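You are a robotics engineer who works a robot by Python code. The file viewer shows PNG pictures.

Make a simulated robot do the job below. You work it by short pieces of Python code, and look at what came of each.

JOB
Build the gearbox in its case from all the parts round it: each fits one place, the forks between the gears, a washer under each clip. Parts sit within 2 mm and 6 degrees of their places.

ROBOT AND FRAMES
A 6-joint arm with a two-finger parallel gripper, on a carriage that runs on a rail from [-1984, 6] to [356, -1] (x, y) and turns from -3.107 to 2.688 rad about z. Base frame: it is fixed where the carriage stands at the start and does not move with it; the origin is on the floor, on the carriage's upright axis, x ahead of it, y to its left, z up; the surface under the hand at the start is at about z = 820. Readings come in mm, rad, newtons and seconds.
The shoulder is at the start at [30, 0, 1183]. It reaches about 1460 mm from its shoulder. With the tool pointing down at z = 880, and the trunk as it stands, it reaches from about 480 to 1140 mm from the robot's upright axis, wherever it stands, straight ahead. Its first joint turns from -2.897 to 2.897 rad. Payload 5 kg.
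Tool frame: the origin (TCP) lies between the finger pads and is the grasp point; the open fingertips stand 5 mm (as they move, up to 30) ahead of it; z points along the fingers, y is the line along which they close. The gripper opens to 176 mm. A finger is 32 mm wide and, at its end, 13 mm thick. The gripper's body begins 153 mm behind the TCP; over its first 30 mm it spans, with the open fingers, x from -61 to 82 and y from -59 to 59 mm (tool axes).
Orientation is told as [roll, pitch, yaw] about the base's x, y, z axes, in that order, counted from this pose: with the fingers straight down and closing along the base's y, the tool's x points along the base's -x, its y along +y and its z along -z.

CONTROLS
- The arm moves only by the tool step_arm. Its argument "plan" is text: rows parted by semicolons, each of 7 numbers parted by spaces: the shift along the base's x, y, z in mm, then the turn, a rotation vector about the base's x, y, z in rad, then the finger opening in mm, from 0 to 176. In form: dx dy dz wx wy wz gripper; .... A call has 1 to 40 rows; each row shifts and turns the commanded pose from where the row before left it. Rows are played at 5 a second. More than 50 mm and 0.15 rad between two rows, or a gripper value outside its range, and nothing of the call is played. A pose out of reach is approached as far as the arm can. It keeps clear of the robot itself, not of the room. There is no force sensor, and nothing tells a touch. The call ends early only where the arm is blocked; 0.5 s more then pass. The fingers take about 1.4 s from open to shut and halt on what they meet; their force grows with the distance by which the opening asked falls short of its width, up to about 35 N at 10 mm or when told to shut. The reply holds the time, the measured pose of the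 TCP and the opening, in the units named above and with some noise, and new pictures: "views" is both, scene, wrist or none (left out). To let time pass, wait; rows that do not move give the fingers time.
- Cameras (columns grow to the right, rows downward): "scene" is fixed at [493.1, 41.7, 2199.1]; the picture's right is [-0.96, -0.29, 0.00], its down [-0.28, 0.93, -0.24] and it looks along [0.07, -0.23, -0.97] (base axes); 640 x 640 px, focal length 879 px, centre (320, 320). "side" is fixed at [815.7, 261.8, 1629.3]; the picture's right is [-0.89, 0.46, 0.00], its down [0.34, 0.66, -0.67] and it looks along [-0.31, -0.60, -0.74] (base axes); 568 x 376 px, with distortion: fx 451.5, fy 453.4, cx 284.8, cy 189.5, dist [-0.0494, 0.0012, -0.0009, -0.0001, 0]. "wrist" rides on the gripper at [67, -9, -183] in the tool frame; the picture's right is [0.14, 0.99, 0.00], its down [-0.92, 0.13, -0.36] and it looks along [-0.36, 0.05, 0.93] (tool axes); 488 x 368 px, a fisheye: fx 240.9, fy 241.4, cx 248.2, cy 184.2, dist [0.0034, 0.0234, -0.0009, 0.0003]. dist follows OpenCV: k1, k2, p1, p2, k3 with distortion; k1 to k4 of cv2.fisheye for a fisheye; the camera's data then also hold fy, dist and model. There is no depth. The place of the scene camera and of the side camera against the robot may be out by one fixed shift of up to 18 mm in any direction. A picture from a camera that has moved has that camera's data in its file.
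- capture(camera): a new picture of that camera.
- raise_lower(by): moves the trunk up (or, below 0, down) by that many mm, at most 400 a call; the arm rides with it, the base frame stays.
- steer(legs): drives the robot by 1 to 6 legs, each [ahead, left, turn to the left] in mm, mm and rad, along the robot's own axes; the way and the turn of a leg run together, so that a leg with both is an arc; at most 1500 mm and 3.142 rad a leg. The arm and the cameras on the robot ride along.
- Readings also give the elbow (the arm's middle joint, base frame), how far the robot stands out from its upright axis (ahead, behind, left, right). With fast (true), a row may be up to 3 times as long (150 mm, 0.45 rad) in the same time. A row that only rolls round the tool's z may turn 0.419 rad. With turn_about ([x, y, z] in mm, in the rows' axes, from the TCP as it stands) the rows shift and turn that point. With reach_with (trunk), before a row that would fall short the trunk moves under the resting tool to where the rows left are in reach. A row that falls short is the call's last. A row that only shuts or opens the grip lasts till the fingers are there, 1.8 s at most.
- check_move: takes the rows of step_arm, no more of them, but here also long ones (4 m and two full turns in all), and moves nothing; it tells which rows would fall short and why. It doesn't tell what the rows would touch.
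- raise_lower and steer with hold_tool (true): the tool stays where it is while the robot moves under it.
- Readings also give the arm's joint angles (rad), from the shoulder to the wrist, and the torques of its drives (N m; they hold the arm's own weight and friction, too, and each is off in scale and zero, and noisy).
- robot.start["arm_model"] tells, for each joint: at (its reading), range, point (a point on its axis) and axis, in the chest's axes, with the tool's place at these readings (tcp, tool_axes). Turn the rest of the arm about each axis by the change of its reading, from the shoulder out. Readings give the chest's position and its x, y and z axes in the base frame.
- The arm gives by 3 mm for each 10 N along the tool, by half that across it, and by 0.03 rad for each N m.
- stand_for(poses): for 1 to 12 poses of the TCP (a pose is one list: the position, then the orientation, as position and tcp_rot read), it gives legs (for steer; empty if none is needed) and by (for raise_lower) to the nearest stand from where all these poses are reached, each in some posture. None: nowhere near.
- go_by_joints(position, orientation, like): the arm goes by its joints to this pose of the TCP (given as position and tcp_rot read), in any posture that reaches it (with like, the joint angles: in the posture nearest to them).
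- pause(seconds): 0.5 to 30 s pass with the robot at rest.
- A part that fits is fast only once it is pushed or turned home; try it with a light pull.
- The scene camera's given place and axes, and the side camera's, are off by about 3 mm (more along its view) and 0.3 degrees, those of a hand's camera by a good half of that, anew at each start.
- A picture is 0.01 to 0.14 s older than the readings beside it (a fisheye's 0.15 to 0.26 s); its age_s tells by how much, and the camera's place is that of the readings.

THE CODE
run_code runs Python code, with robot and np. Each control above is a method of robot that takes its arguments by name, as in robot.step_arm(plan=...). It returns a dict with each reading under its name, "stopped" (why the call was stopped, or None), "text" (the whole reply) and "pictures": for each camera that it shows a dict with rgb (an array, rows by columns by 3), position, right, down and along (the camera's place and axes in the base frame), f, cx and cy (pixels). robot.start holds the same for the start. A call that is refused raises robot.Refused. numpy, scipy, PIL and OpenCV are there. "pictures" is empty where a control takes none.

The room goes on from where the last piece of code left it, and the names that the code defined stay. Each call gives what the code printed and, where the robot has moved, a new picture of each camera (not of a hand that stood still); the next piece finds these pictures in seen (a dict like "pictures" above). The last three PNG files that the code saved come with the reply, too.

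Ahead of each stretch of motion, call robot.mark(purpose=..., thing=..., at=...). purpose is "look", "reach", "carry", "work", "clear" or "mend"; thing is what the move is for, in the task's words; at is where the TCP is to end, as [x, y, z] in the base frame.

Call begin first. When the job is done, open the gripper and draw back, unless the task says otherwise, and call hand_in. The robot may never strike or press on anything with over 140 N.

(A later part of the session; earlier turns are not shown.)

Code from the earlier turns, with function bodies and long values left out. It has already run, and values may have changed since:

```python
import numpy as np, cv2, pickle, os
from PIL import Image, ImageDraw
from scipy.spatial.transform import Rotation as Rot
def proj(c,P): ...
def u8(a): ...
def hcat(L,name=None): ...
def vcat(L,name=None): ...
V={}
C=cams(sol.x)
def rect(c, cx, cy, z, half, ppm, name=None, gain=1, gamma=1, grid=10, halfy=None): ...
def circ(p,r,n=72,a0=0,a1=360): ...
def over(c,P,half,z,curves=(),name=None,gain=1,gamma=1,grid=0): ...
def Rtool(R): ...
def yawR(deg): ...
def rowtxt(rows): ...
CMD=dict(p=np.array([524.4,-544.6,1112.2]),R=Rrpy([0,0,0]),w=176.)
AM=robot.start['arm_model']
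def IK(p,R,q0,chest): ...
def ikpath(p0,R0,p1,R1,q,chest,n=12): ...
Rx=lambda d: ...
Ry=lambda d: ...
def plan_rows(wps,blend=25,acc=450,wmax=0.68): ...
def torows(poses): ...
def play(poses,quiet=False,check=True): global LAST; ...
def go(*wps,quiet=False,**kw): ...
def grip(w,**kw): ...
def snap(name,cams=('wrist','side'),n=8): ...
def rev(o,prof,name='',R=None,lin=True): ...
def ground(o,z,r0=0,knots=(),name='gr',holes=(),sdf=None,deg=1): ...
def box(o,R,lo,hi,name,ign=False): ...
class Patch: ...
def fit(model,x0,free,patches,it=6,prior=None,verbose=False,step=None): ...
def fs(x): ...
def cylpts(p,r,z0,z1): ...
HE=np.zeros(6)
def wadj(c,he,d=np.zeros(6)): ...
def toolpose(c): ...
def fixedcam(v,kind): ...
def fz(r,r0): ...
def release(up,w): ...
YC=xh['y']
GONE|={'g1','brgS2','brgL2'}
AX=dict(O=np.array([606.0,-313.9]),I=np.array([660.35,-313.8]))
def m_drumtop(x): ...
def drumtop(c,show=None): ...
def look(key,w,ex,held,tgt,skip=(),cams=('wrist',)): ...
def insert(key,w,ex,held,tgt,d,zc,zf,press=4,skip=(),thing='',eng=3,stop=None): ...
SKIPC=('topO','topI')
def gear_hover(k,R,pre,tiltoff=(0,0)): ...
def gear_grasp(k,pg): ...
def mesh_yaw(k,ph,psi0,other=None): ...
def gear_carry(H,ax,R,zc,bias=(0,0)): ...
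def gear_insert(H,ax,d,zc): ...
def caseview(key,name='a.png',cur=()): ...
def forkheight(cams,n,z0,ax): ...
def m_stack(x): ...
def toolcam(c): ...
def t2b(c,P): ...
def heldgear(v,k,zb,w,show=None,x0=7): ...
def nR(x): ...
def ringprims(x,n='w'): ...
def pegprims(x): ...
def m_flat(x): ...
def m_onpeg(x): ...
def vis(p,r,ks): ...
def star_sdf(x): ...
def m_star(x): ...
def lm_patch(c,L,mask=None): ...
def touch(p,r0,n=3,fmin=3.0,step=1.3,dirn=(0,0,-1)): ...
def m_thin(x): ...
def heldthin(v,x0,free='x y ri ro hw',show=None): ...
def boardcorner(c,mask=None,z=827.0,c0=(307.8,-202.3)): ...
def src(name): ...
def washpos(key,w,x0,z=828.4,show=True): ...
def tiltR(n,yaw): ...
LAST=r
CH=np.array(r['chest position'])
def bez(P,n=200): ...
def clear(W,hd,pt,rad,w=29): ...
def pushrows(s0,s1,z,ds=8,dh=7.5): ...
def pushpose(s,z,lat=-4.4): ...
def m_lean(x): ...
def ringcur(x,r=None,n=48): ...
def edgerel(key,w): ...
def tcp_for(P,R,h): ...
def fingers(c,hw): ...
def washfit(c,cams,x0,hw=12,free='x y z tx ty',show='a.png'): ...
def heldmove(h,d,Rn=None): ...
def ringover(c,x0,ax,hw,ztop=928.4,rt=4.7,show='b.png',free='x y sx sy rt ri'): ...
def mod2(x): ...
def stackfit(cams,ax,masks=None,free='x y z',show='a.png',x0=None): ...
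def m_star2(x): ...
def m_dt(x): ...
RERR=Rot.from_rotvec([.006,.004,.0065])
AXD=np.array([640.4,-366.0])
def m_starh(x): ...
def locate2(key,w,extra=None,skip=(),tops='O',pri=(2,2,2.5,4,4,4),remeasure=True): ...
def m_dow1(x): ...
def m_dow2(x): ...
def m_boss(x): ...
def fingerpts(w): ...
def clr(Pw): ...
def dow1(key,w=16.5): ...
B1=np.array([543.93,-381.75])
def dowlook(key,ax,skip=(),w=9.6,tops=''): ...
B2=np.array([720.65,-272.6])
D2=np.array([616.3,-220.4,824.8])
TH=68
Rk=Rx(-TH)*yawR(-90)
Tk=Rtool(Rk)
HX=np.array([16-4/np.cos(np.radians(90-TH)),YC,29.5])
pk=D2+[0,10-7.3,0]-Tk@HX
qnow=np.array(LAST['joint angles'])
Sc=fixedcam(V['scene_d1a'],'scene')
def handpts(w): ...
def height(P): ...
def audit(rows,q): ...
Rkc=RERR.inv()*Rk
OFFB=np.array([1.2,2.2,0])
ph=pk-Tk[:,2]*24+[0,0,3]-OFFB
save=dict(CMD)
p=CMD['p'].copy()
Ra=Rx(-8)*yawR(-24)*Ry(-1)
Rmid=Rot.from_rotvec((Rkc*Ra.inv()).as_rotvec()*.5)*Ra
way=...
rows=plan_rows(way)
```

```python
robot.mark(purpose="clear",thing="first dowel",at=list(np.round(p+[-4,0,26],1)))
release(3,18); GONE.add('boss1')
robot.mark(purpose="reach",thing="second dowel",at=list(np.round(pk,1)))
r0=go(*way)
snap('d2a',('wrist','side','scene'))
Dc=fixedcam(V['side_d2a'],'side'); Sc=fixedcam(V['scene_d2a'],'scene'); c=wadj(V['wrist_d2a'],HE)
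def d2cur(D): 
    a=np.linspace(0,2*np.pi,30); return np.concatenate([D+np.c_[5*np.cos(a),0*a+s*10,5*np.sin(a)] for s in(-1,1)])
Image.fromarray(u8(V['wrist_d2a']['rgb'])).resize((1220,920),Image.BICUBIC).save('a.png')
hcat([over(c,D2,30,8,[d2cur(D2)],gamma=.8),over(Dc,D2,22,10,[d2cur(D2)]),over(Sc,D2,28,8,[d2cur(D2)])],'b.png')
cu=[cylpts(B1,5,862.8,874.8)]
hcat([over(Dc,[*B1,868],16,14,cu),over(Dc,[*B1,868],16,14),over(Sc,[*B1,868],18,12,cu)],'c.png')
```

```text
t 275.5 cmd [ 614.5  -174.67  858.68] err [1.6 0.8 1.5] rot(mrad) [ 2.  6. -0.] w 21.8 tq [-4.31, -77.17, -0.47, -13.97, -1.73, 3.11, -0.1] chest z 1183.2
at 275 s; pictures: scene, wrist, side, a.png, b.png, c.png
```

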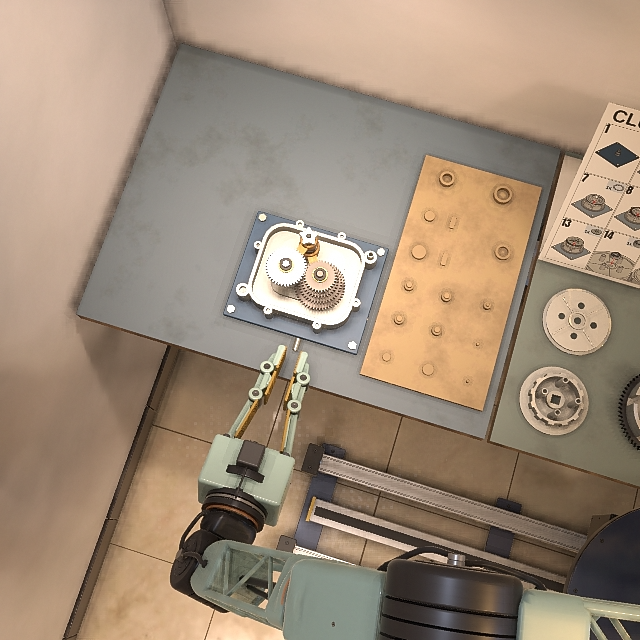

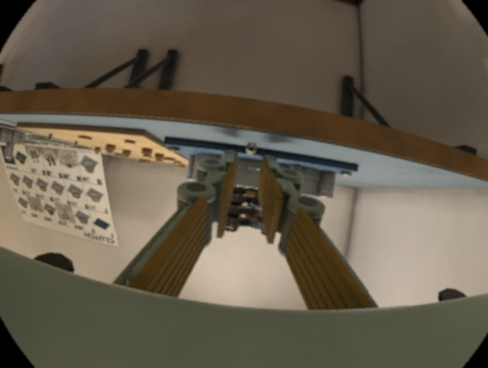

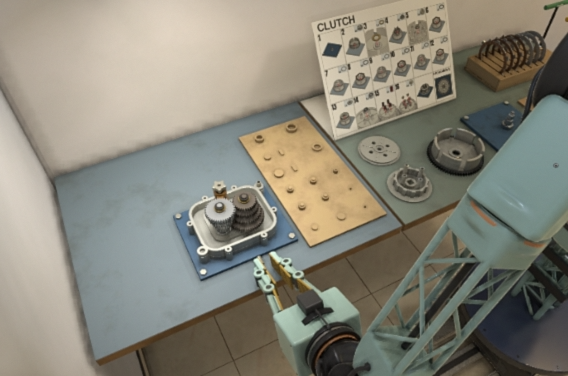

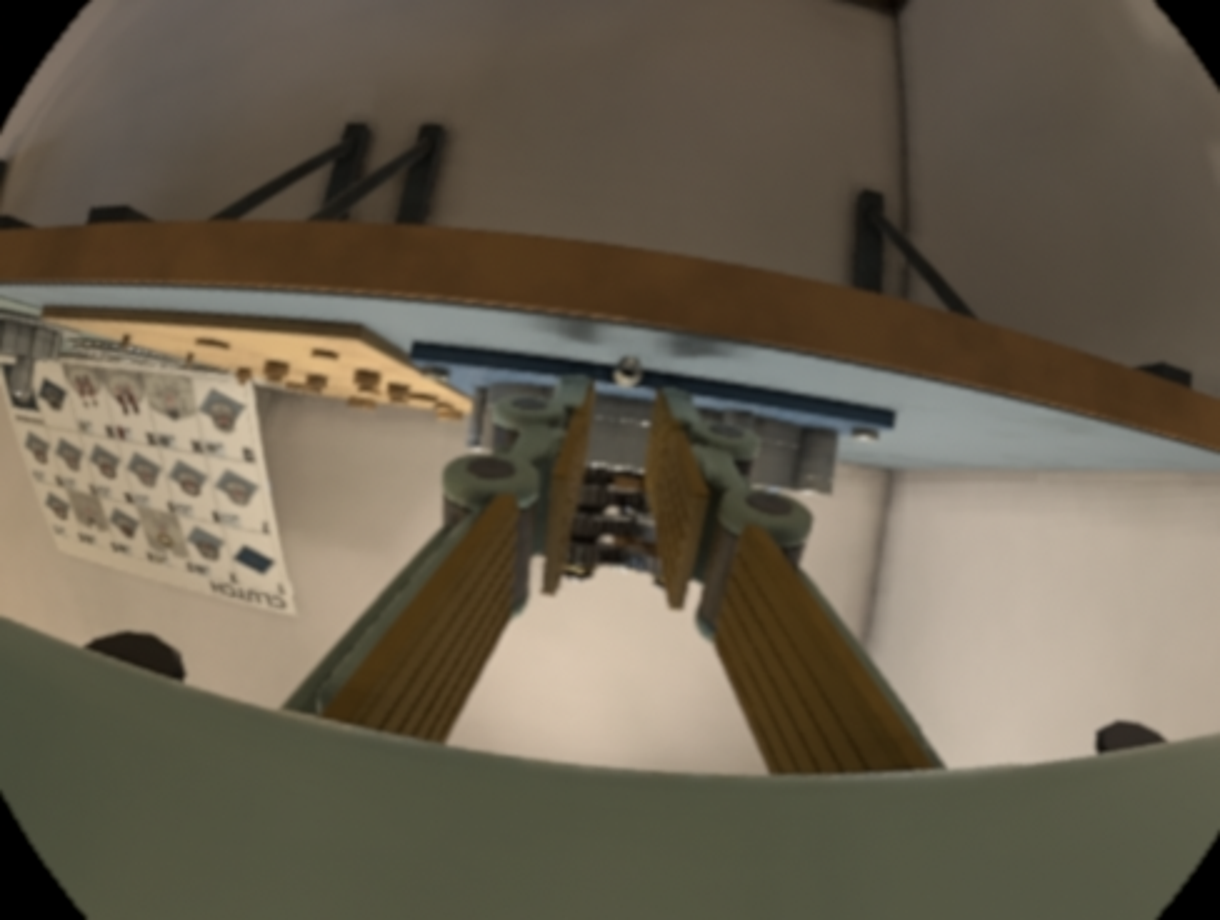

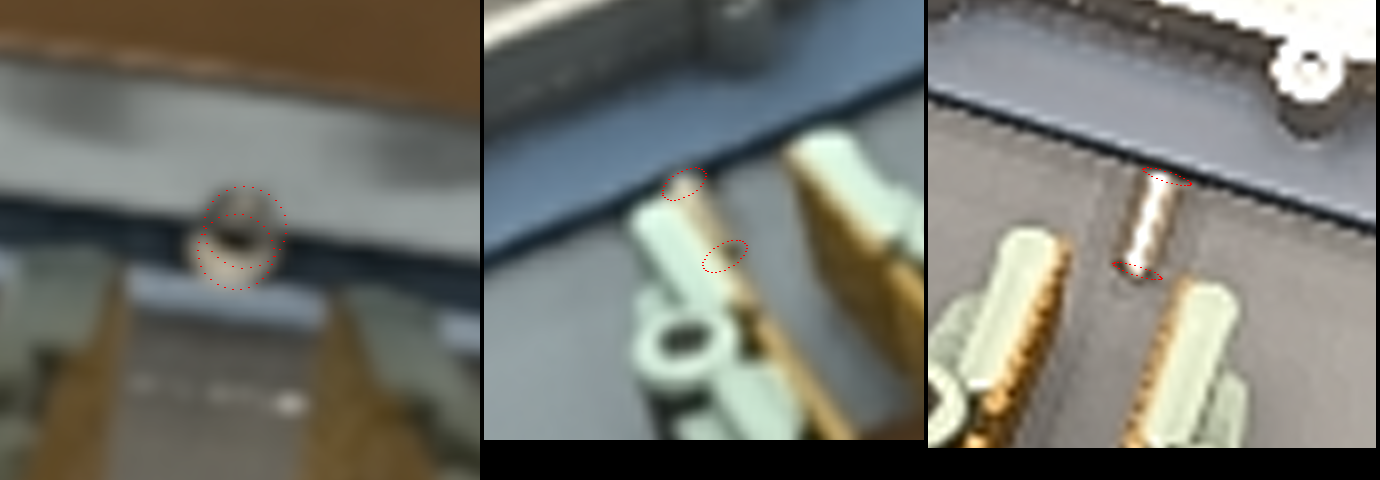

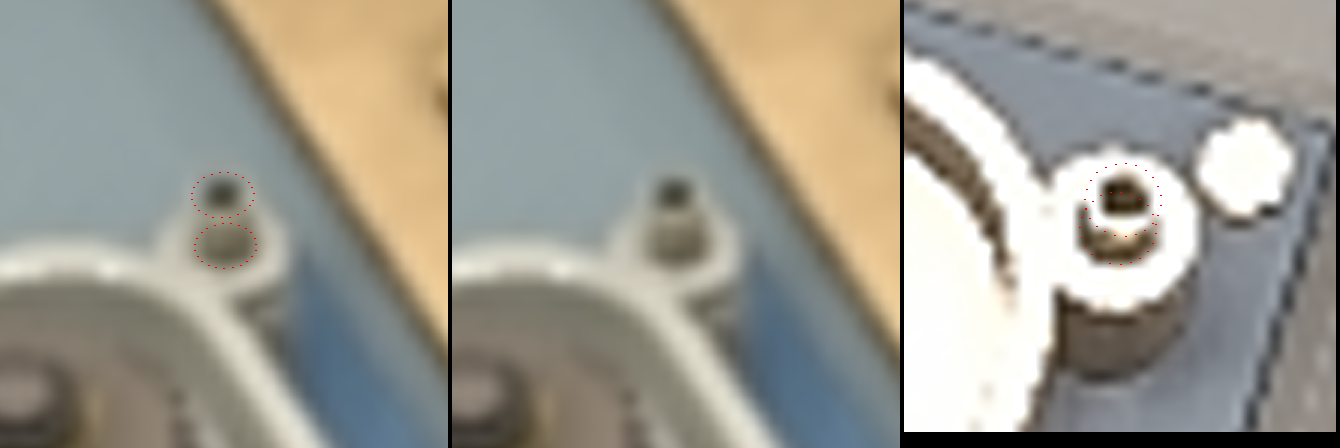

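```python
def tipfit(key,w):
    Dc=fixedcam(V['side_'+key],'side'); Sc=fixedcam(V['scene_'+key],'scene'); c=wadj(V['wrist_'+key],HE); tp,Rt=toolpose(c)
    def dow(x): return rev([x['x'],x['y'],824.8],[(2.7,-10),(2.7,10),(5,10),(5,-10),(2.7,-10)],'d',R=Rx(-90).as_matrix())
    def mod(x):
        L=[]; o=tp+[x['dx'],x['dy'],x['dz']]
        for s in(-1,1):
            ys=sorted([YC+s*w/2,YC+s*(w/2+3)]); L+=box(o,Rt,[-16,ys[0],-60],[16,ys[1],29.5],'p%d'%s)
            ys=sorted([YC+s*(w/2+3),YC+s*(w/2+13)]); L+=box(o,Rt,[-16,ys[0],-60],[16,ys[1],29.5],'f%d'%s)
        return L+dow(x)+box([0,0,0],None,[500,-300,800],[700,-232.3,828.4],'plate')+ground([x['x'],x['y']],819.8,0,[],deg=2)
    pts=np.r_[tp+np.array([[xx,YC+yy,zz] for xx in(-16,16) for yy in(-w/2-13,w/2+13) for zz in(14,29.5)])@Rt.T,d2cur(D2)]
    Ps=[Patch(k,pts,pad=3) for k in(Sc,Dc)]
    x=fit(mod,dict(x=D2[0],y=D2[1],dx=0,dy=0,dz=0),'x y dx dy dz',Ps,it=8); print('fixed cams',fs(x))
    mod2=lambda y:rev([y['x'],x['y'],y['z']],[(2.7,-10),(2.7,10),(5,10),(5,-10),(2.7,-10)],'d',R=Rx(-90).as_matrix())+box([0,0,y['z']-824.8],None,[500,-300,800],[700,-232.3,828.4],'plate')+fingers(c,w/2)+ground([y['x'],x['y']],y['z']-5,0,[],deg=1)
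    Pw=Patch(c,d2cur(D2),pad=3); y=fit(mod2,dict(x=D2[0],z=824.8),'x z',[Pw],it=8); print('wrist',fs(y))
    G=np.array([y['x'],x['y']-x['dy']+10-7.3,y['z']]); d=Rt.T@(G-tp); print('tcp(cam)',np.round(tp,2),'grip point in tool',np.round(d,2),'to go',np.round(Rt@(d-HX),2),'fixed-cam to go',np.round(np.array([x['x'],x['y']+2.7,824.8])-(tp+[x['dx'],x['dy'],x['dz']]+Rt@HX),2))
    vcat([Ps[0].show(7),Ps[1].show(9),Pw.show(12)],'a.png'); return c,Rt@(d-HX)
c,togo=tipfit('d2a',21.8)
```

```text
fixed cams x=615.64(0.15) y=-219.68(0.21) dx=0.57(0.06) dy=4.12(0.15) dz=1.39(0.26) rms[15.0, 27.1]
wrist x=615.73(0.10) z=825.24(0.07) rms[7.2]
tcp(cam) [ 614.52 -175.26  858.51] grip point in tool [13.92  1.62 54.9 ] to go [  0.83 -22.77 -11.49] fixed-cam to go [  0.18 -22.77 -13.32]
at 275 s; pictures: a.png
```

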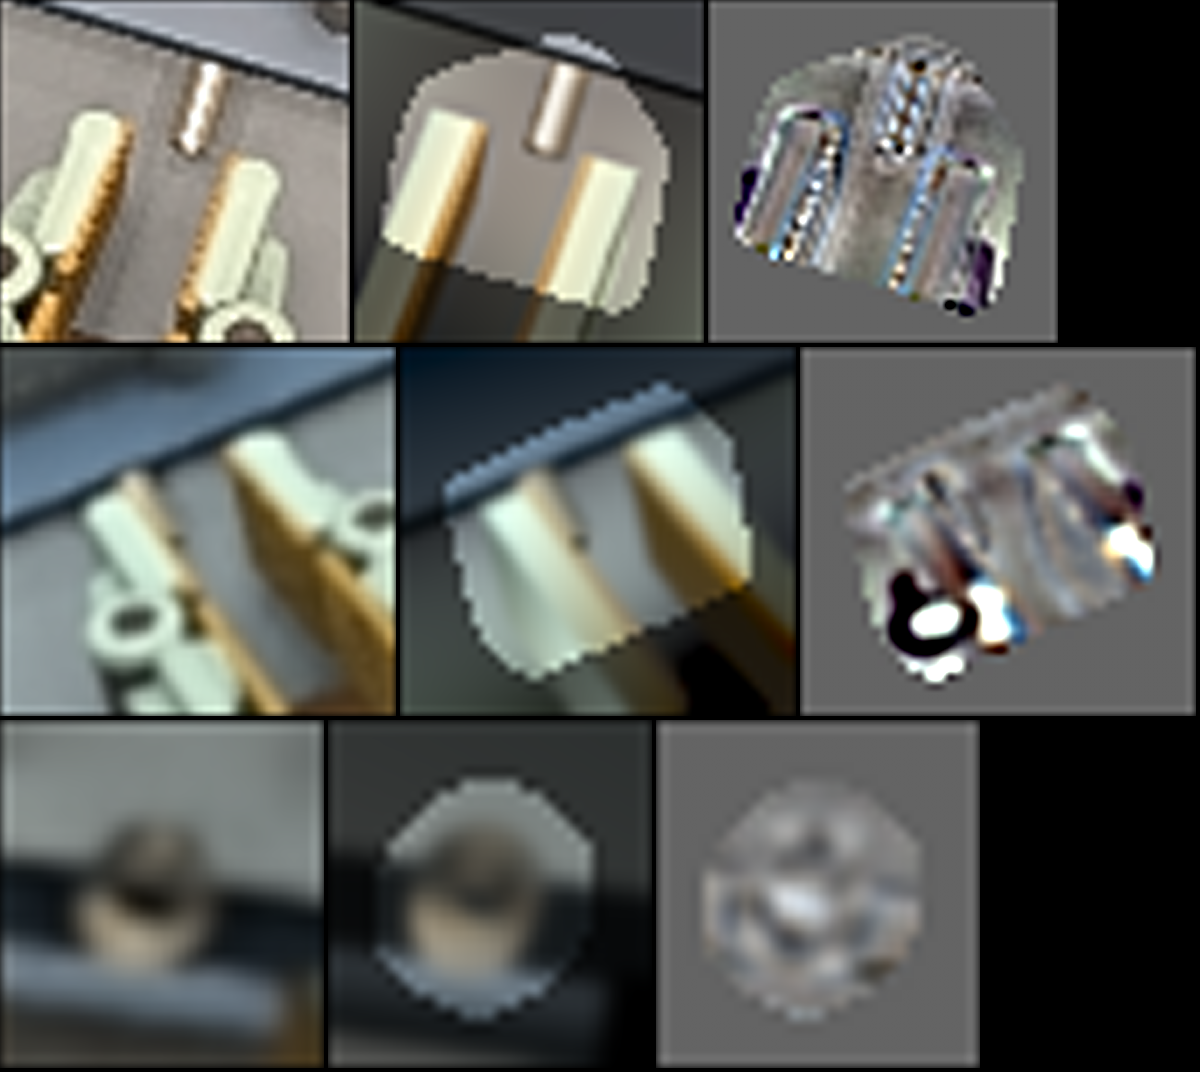

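```python
p=CMD['p'].copy(); mv=np.array([.6,-22.1,-11.6])
r=go(dict(p=p+mv+[0,9,2.5],w=19,v=40,b=3),dict(p=p+mv,v=22)); print('force',fz(r,r0))
snap('d2b',('wrist','side','scene')); c,togo=tipfit('d2b',r['width'])
over(c,D2,26,12,[],'b.png',gamma=.7)
```

```text
t 276.9 cmd [ 615.1  -196.77  847.08] err [2.1 1.4 0.1] rot(mrad) [-0.  5. 10.] w 18.6 tq [-2.09, -78.88, -1.18, -12.36, -1.43, 3.16, 0.09] chest z 1183.2
force -1.462116925794075
fixed cams x=615.08(0.34) y=-219.75(0.23) dx=-1.24(0.08) dy=0.88(0.13) dz=-1.24(0.27) rms[22.6, 29.8]
wrist x=618.62(0.09) z=824.02(0.05) rms[6.4]
tcp(cam) [ 617.66 -193.85  845.74] grip point in tool [11.23  0.85 30.43] to go [ 0.26 -1.03  0.08] fixed-cam to go [-2.04 -1.03  2.1 ]
at 277 s; pictures: scene, wrist, side, a.png, b.png
```

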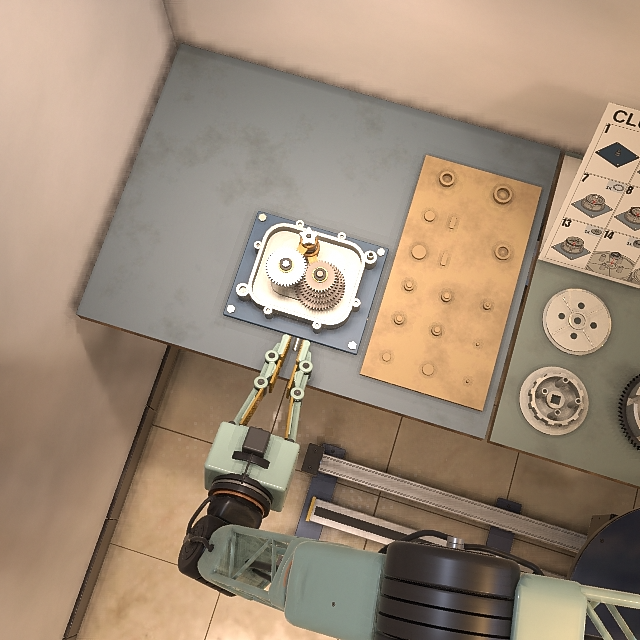

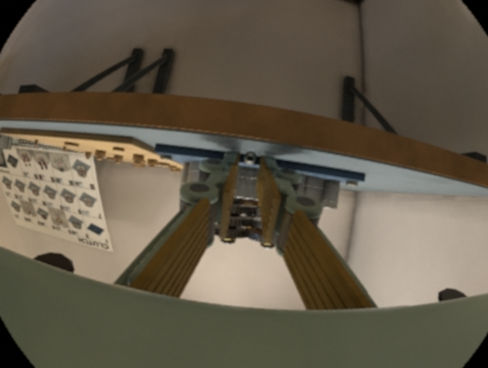

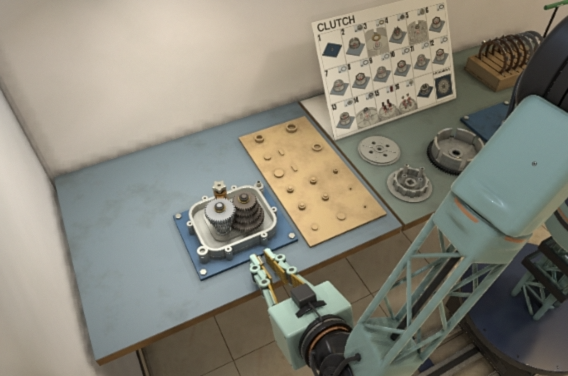

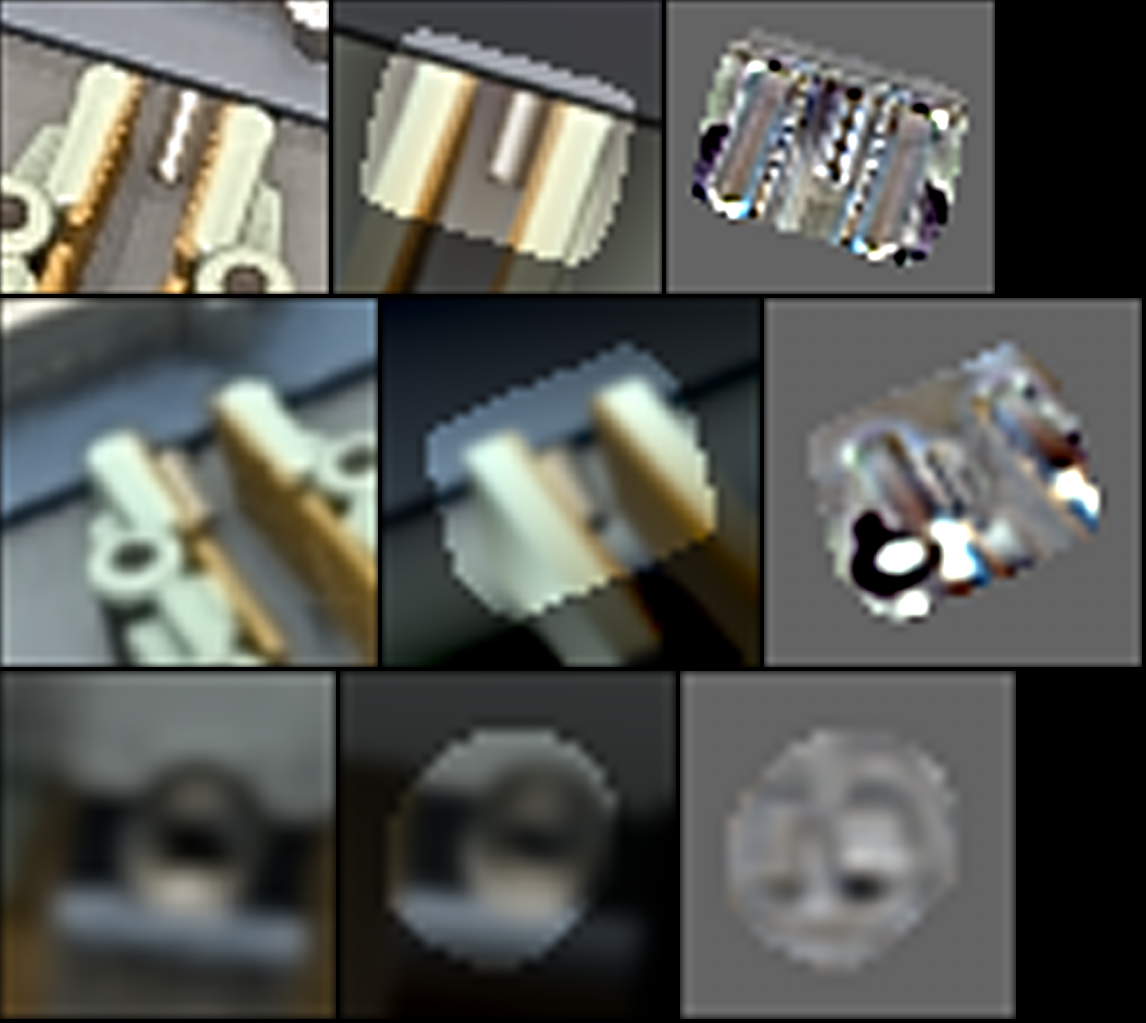

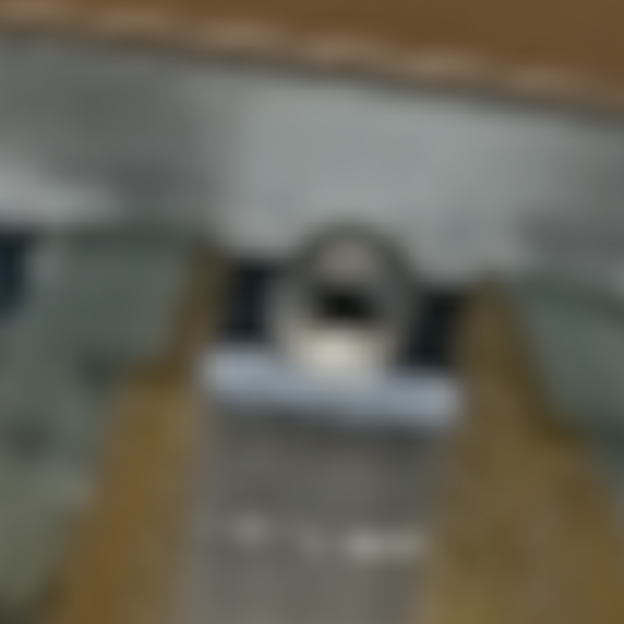

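```python
r=grip(2); print(fz(r,r0))
snap('d2c',('wrist','side','scene')); c,togo=tipfit('d2c',r['width'])
over(c,D2,22,14,[],'b.png',gamma=.6)
```

```text
t 277.6 cmd [ 615.1  -196.77  847.08] err [2.1 1.3 0.1] rot(mrad) [-0.  5. 10.] w 9.6 tq [-2.37, -78.13, 0.96, -11.53, -1.42, 3.17, -0.04] chest z 1183.2
-0.38253217154983077
fixed cams x=618.23(0.39) y=-220.00(0.21) dx=-0.55(0.09) dy=2.06(0.14) dz=-0.36(0.32) rms[25.0, 32.9]
wrist x=617.75(0.26) z=826.31(0.10) rms[7.8]
tcp(cam) [ 617.71 -193.95  845.73] grip point in tool [ 8.59 -0.08 30.8 ] to go [-0.67 -2.36  2.39] fixed-cam to go [ 0.37 -2.36  1.24]
at 278 s; pictures: scene, wrist, side, a.png, b.png
```

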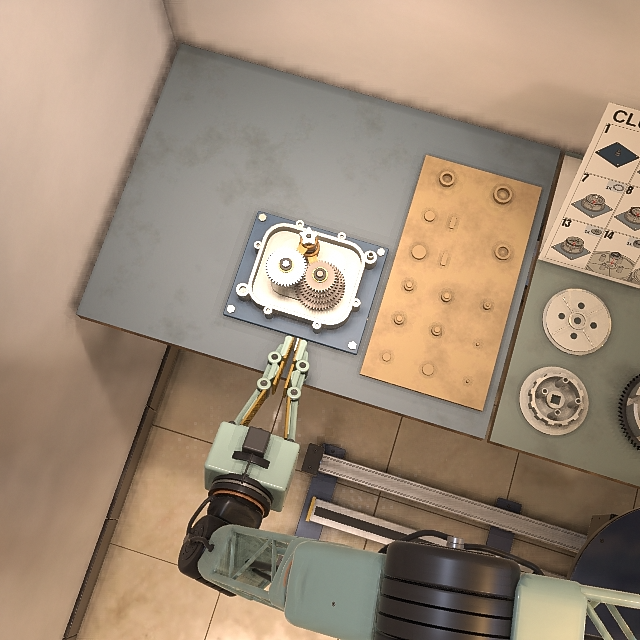

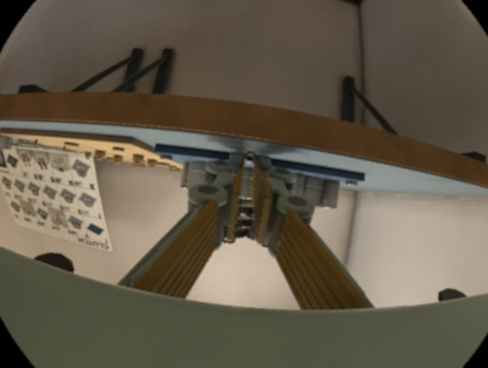

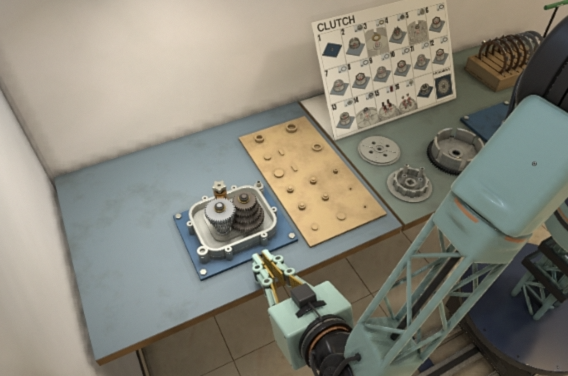

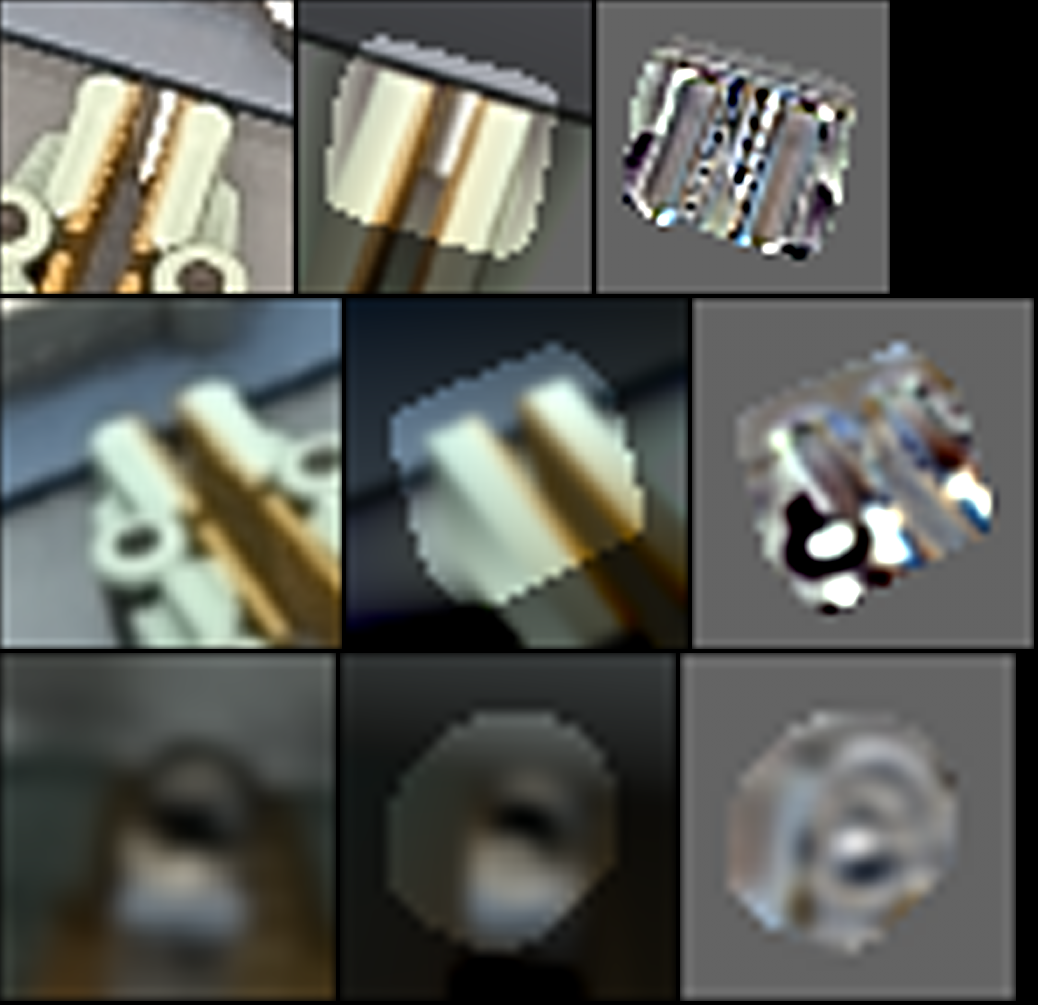

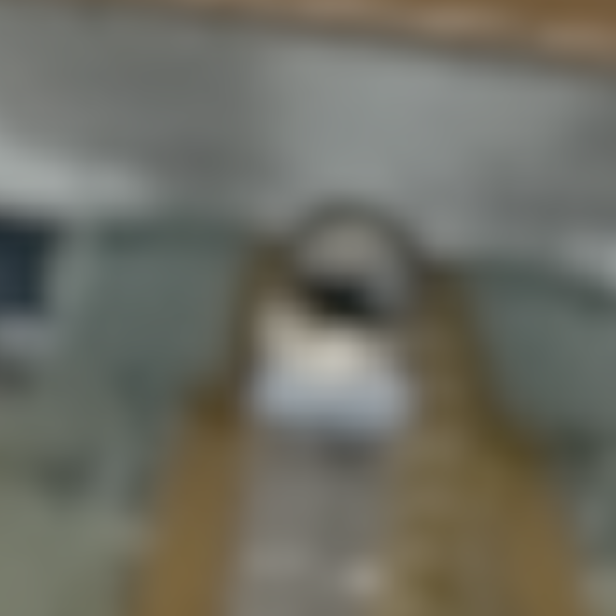

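```python
dn=Tk.T@np.array([0,-1.,0]); G=np.array([11.3,.65,30.0]); HB=G+12.7*dn; HT=G-7.3*dn; print(dn,HB,HT)
Rq_true=yawR(55)*Ry(90-TH); Rq=RERR.inv()*Rq_true; print(Rtool(Rq_true)@dn)
OFF3=np.array([1.5,2.3,0]); pt=tcp_for([*B2,867.5],Rq_true,HB)-OFF3; print(pt)
p=CMD['p'].copy(); Rm=Rot.from_rotvec((Rq*CMD['R'].inv()).as_rotvec()*.55)*CMD['R']
way=[dict(p=p+[0,6,30],v=80,b=12),dict(p=[690,-215,930],R=Rm,v=220,b=40),dict(p=pt+[2,3,26],R=Rq,v=220,b=12),dict(p=pt,v=55)]
rows=plan_rows(way); q=audit(rows,np.array(LAST['joint angles']))
print(robot.check_move(plan=rowtxt(torows(rows)))['text'])
```

```text
[-0.37 -0.    0.93] [ 6.54  0.65 41.78] [14.03  0.65 23.23]
[-0. -0. -1.]
[ 732.14 -257.48  903.78]
[ 615. -195.  855.] 2.0 [-0.13  1.2   0.    1.47 -1.28  1.3   2.66] 0.0 clear 14 xmax 683
[ 615. -192.  870.] 2.0 [-0.13  1.18  0.    1.48 -1.27  1.3   2.65] 0.0 clear 29 xmax 682
[ 617. -191.  878.] 2.0 [-0.13  1.16  0.    1.49 -1.28  1.29  2.62] 0.0 clear 37 xmax 683
[ 622. -193.  882.] 2.0 [-0.13  1.14  0.    1.52 -1.31  1.24  2.54] 0.0 clear 39 xmax 691
[ 629. -195.  887.] 2.0 [-0.12  1.11  0.    1.56 -1.34  1.18  2.43] 0.0 clear 42 xmax 700
[ 635. -197.  891.] 2.0 [-0.11  1.09  0.    1.59 -1.37  1.12  2.32] 0.0 clear 44 xmax 709
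[ 642. -199.  896.] 2.0 [-0.1   1.06  0.    1.61 -1.39  1.06  2.2 ] 0.0 clear 47 xmax 718
[ 649. -202.  901.] 2.0 [-0.08  1.03  0.    1.62 -1.4   1.    2.07] 0.0 clear 51 xmax 725
[ 655. -204.  905.] 2.0 [-0.07  1.01  0.    1.63 -1.39  0.94  1.93] 0.0 clear 52 xmax 733
[ 662. -206.  910.] 2.0 [-0.05  0.98  0.    1.63 -1.37  0.88  1.77] 0.0 clear 56 xmax 739
[ 668. -208.  915.] 2.0 [-0.03  0.96  0.    1.63 -1.33  0.82  1.59] 0.0 clear 60 xmax 745
[ 675. -210.  919.] 2.0 [-0.01  0.95  0.    1.61 -1.27  0.77  1.4 ] 0.0 clear 65 xmax 750
[ 682. -212.  924.] 2.0 [ 0.01  0.94  0.    1.59 -1.18  0.73  1.18] 0.0 clear 67 xmax 755
[ 688. -215.  928.] 2.0 [ 0.02  0.93  0.    1.55 -1.08  0.71  0.94] 0.0 clear 69 xmax 759
[ 693. -218.  930.] 2.0 [ 0.04  0.93  0.    1.51 -0.96  0.71  0.69] 0.0 clear 48 xmax 761
[ 698. -222.  930.] 2.0 [ 0.06  0.94  0.    1.46 -0.84  0.72  0.45] 0.0 clear 45 xmax 774
[ 703. -227.  930.] 2.0 [ 0.08  0.95  0.    1.41 -0.72  0.75  0.21] 0.0 clear 44 xmax 791
[ 708. -231.  930.] 2.0 [ 0.09  0.97  0.    1.34 -0.62  0.81 -0.02] 0.0 clear 41 xmax 807
[ 713. -235.  930.] 2.0 [ 0.11  0.99  0.    1.27 -0.53  0.88 -0.22] 0.0 clear 39 xmax 822
[ 717. -239.  930.] 2.0 [ 0.12  1.02  0.    1.19 -0.47  0.96 -0.41] 0.0 clear 37 xmax 840
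[ 722. -244.  930.] 2.0 [ 0.13  1.06  0.    1.09 -0.42  1.06 -0.59] 0.0 clear 35 xmax 865
[ 727. -248.  930.] 2.0 [ 0.13  1.1   0.    0.99 -0.38  1.17 -0.75] 0.0 clear 34 xmax 889
[ 731. -252.  930.] 2.0 [ 0.14  1.15  0.    0.88 -0.36  1.27 -0.89] 0.0 clear 35 xmax 910
[ 733. -254.  928.] 2.0 [ 0.14  1.18  0.    0.82 -0.35  1.33 -0.97] 0.0 clear 33 xmax 921
[ 733. -255.  921.] 2.0 [ 0.14  1.19  0.    0.81 -0.35  1.34 -0.98] 0.0 clear 27 xmax 923
[ 733. -257.  911.] 2.0 [ 0.14  1.2   0.    0.81 -0.36  1.33 -0.98] 0.0 clear 15 xmax 922
[ 732. -257.  904.] 2.0 [ 0.14  1.2   0.    0.81 -0.36  1.32 -0.97] 0.0 clear 7 xmax 922
every row is in reach
at 278 s; pictures: scene, wrist, side
```

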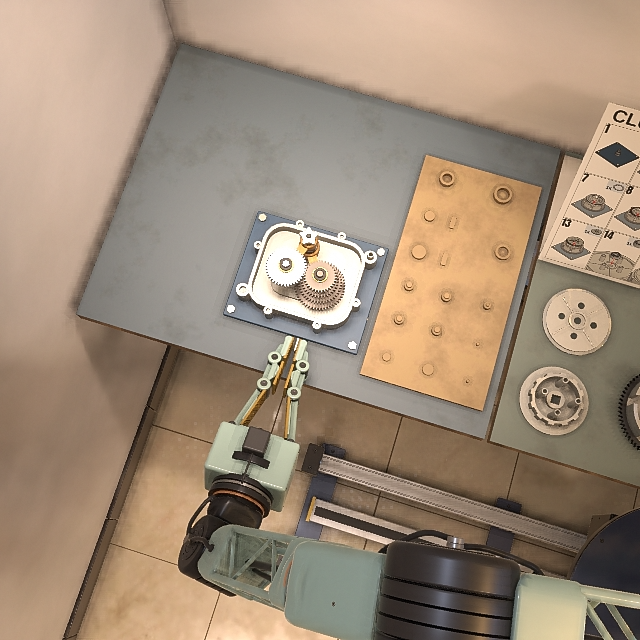

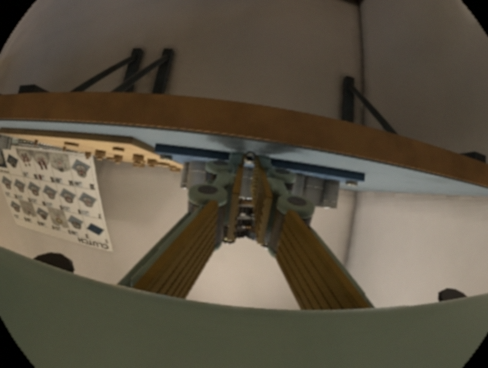

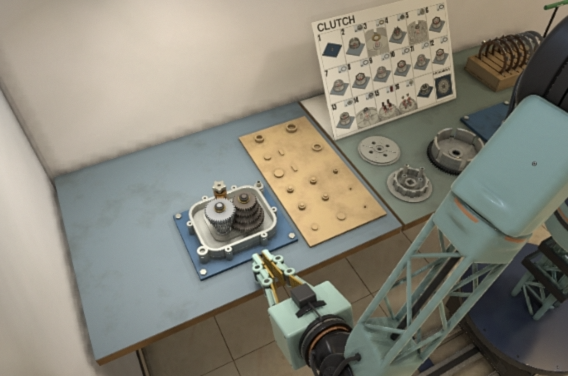

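```python
robot.mark(purpose="carry",thing="second dowel",at=list(np.round(pt+OFF3-[0,0,12.6],1)))
r0=play(rows)
c,b,t=dowlook('d2d',B2,('boss2',),tops='')
tp,Rt=toolpose(c)
Dc=fixedcam(V['side_d2d'],'side'); Sc=fixedcam(V['scene_d2d'],'scene')
cur=[np.r_[circ(b,5),circ(t,5)],np.r_[circ([*B2,862.8],5.3),circ([*B2,862.8],11)]]
hcat([over(c,b,20,13,cur,gamma=.8),over(c,b,20,13,gamma=.8),over(Dc,b,16,8,cur),over(Sc,b,20,6,cur)],'a.png')
```

```text
t 283.5 cmd [ 732.14 -257.48  903.78] err [2.6 3.2 0.7] rot(mrad) [4. 2. 5.] w 9.6 tq [-2.65, -85.25, -1.88, -23.46, -0.95, 1.16, 0.05] chest z 1183.2
wrist_d2d A(-0.0,0.4) B(-3.6,-0.2) D(0.5,0.1) s1(-0.1,-0.1) s2(2.8,-4.6) s3(-0.6,-1.3) s4(-0.2,0.0) s5(0.0,-0.1) s6(0.1,-0.1)
  tcp-cmd seen [ 2.17  3.73 -0.12] rot [5.1 2.2 1.5] read [2.6 3.2 0.7]
bottom [ 721.3  -271.14  867.37] offset [0.65 1.46] tilt [-0.  0.]
at 283 s; pictures: scene, wrist, side, a.png
```

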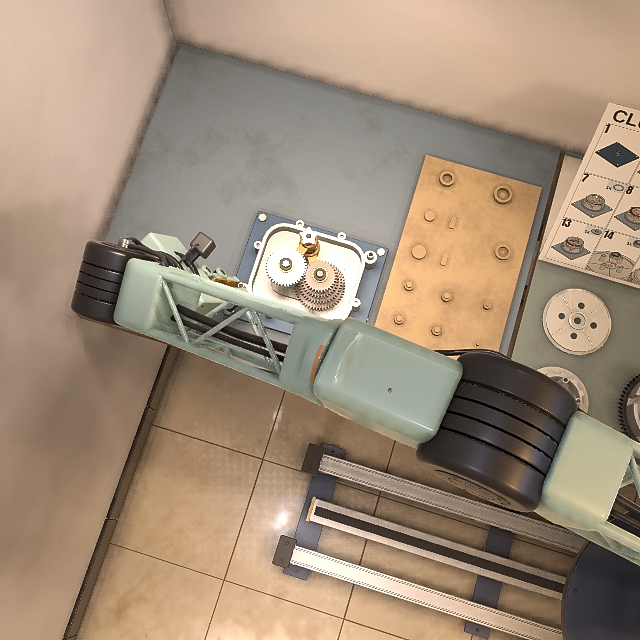

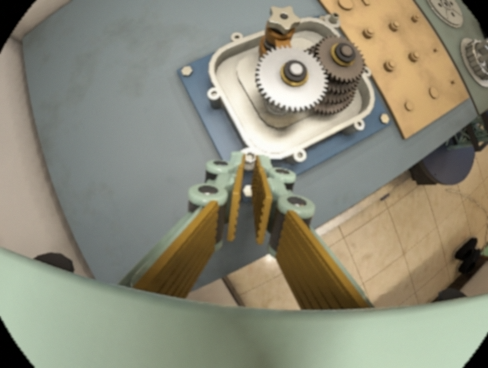

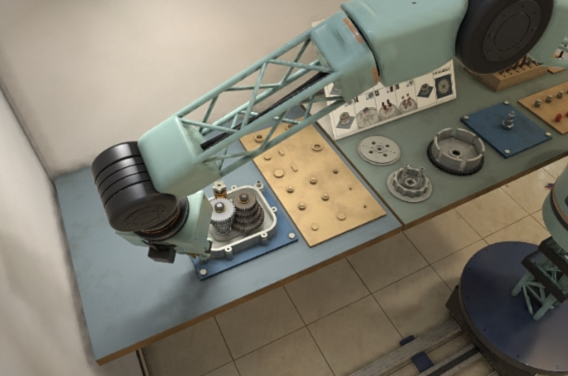

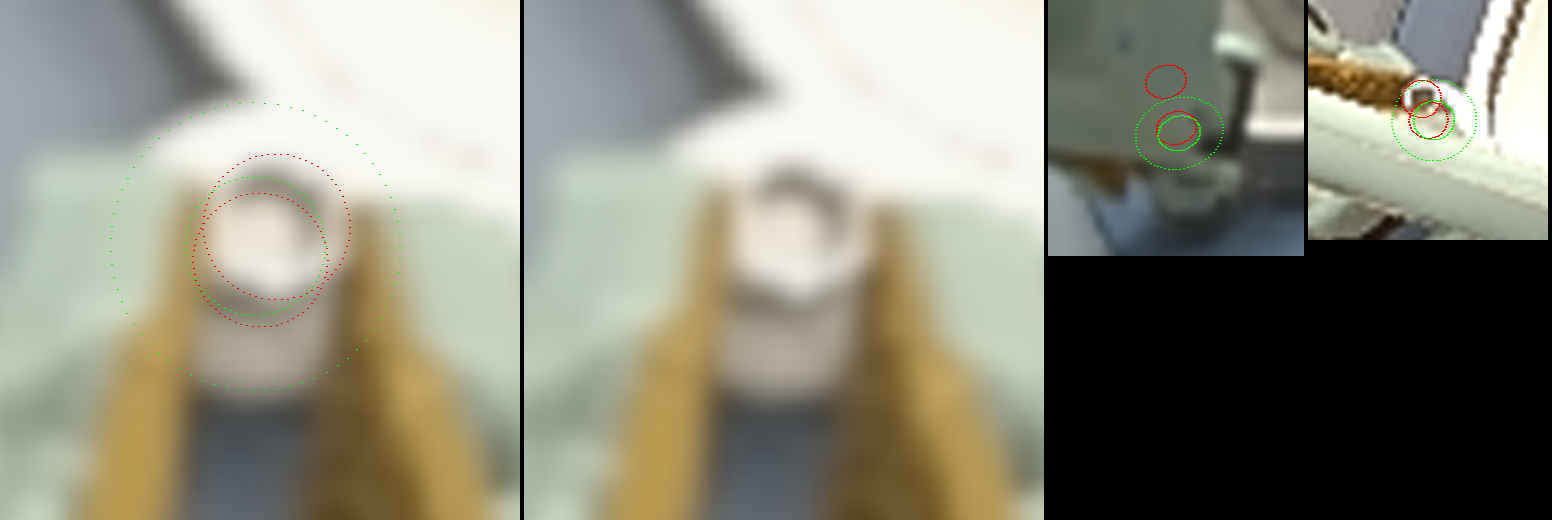

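```python
def dowfit2(c,t,show='b.png',free='x y tx ty',zb=862.8):
    F=fingers(c,4.8)
    def mod(x): return rev([x['x'],x['y'],x['z']],[(x['ri'],-20),(x['ri'],0),(x['ro'],0),(x['ro'],-20)],'d',R=nR(x))+F+rev([x['bx'],x['by'],zb],[(0,-8),(5.4,-8),(5.4,0),(11,0)],'b')+ground([x['bx'],x['by']],828.4,0,[],deg=1)
    x=dict(x=t[0],y=t[1],z=t[2],ri=2.8,ro=5,tx=0,ty=0,bx=B2[0],by=B2[1])
    M=np.ones((368,488),bool); u=proj(c,t); M[:int(u[1])-7]=False
    for k in range(2):
        P=Patch(c,circ([*B2,zb],13),pad=1,mask=M); x=fit(mod,x,free,[P],it=8)
    top=np.array([x['x'],x['y'],x['z']]); bot=top-20*nR(x)[:,2]; tp,Rt=toolpose(c)
    print(fs(x)); print('  top in tool',np.round(Rt.T@(top-tp),2),'bottom in tool',np.round(Rt.T@(bot-tp),2),'bottom-boss',np.round(bot[:2]-[x['bx'],x['by']],2))
    if show: P.show(12).save(show)
    return x
c=locate2('wrist_d2d',9.6,skip=SKIPC+('B','s2','s3','boss2'),tops='I'); tp,Rt=toolpose(c); t=tp+Rt@HT; b=tp+Rt@HB; print(b,b[:2]-B2)
x=dowfit2(c,t,free='x y bx by'); x=dowfit2(c,t,free='x y tx ty bx by',show='a.png')
cu=[np.r_[circ([*AX[k],z],r_)] for k,z,r_ in(('I',920.1,11.9),('I',924,9.9),('I',928.4,4.8))]
hcat([over(c,[*AX['I'],922],20,12),over(c,[*AX['O'],922],20,12,gamma=.7),over(c,[*AXD,922],20,12,gamma=.7)],'c.png')
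```

```text
wrist_d2d A(0.0,0.4) D(0.4,0.0) s1(0.1,-0.0) s4(-0.0,0.0) s5(0.4,-0.1) s6(0.2,0.1) topI(-0.2,-0.2)
  tcp-cmd seen [ 2.57  3.92 -1.27] rot [0.8 7.8 1.4] read [2.6 3.2 0.7]
[ 721.49 -271.1   866.37] [0.84 1.5 ]
x=721.88(0.16) y=-269.78(0.16) bx=720.45(0.30) by=-271.96(0.16) rms[12.4]
  top in tool [12.95  1.1  22.78] bottom in tool [ 5.33  1.1  41.28] bottom-boss [1.43 2.19]
x=722.57(0.15) y=-270.11(0.14) tx=-0.30(0.25) ty=0.70(0.22) bx=720.49(0.30) by=-271.94(0.19) rms[12.2]
  top in tool [12.83  0.34 22.74] bottom in tool [ 6.43  1.14 41.67] bottom-boss [0.69 1.24]
at 283 s; pictures: b.png, a.png, c.png
```

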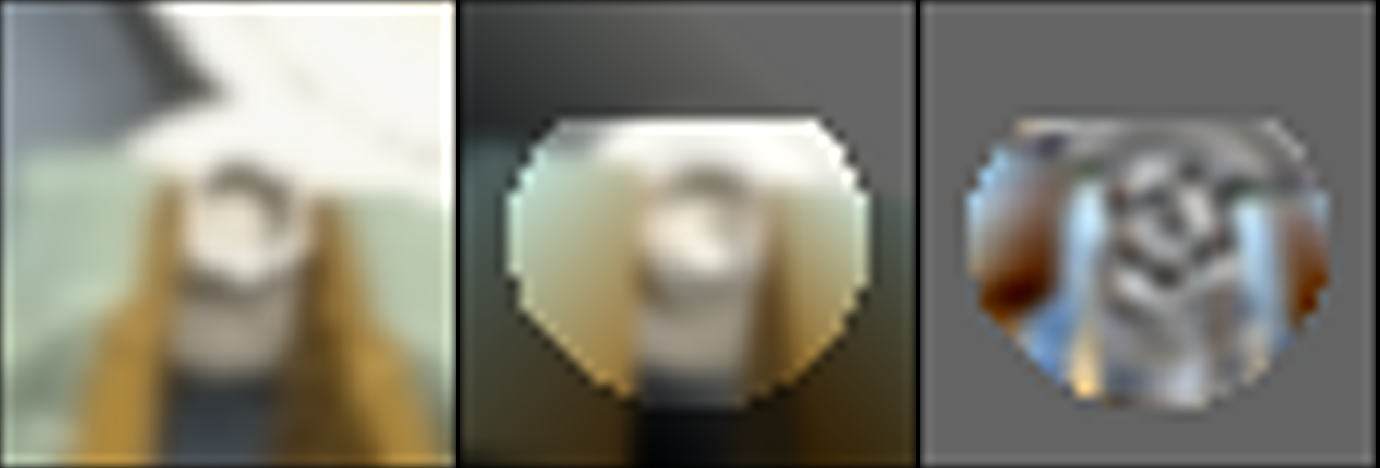

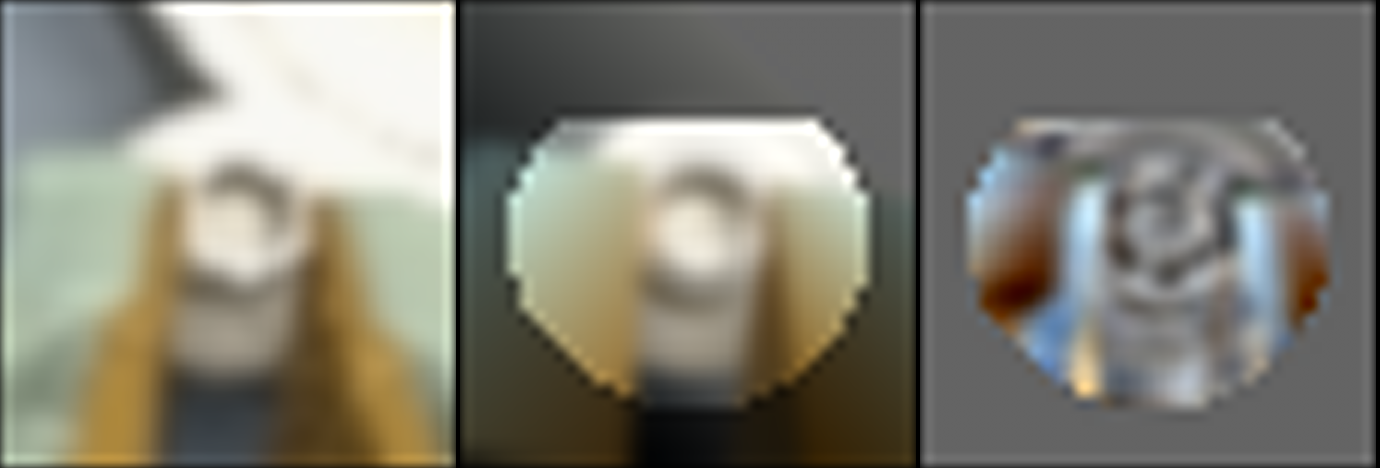

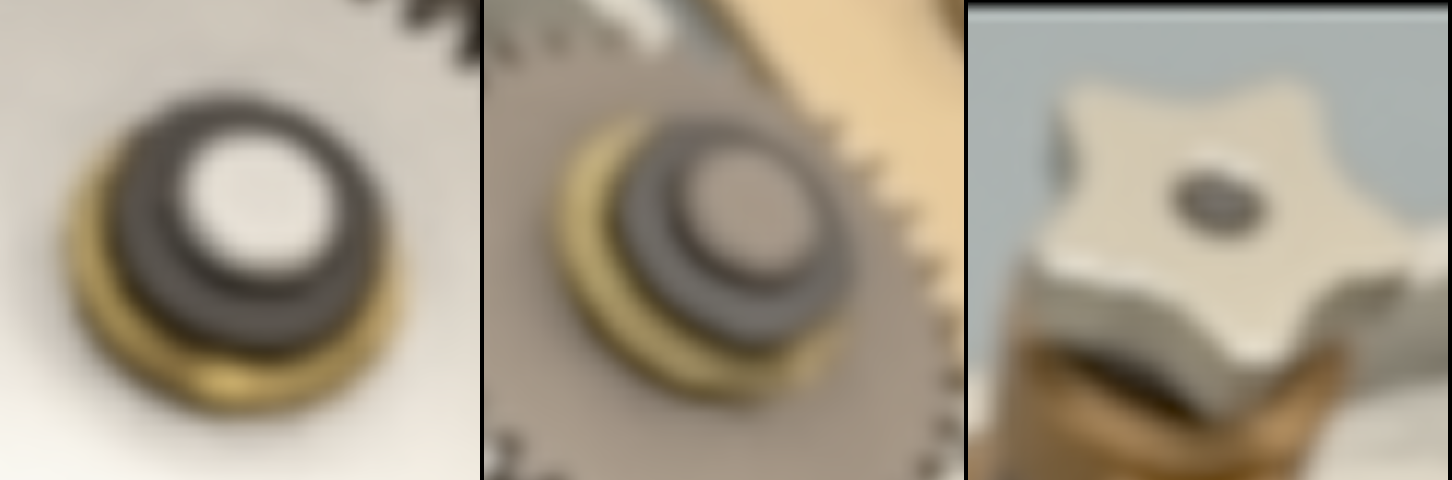

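```python
HT=HT+[.5,.05,.15]; HB=HB+[.5,.05,.15]
r0=go(dict(p=CMD['p']+[-.45,-1.1,-2.6],v=14),quiet=True)
SK2=('B','s2','s3','boss2')
c,b,t=dowlook('d2e',B2,SK2,tops='I')
cur=[np.r_[circ(b,5),circ(t,5),circ(t,3)],np.r_[circ([*B2,862.8],5.3),circ([*B2,862.8],11)]]
hcat([over(c,b,18,16,cur,gamma=1.6),over(c,b,18,16,gamma=1.6)],'a.png')
```

```text
wrist_d2e A(0.1,0.3) D(0.0,-0.1) s1(-0.1,-0.2) s4(0.3,0.2) s5(0.3,-0.1) s6(0.2,0.1) topI(-0.1,-0.1)
  tcp-cmd seen [ 1.47  3.   -1.29] rot [1.5 5.8 2.4] read [0.5 2.  1. ]
bottom [ 719.69 -273.51  863.77] offset [-0.96 -0.91] tilt [0.   0.01]
at 284 s; pictures: scene, wrist, side, a.png
```

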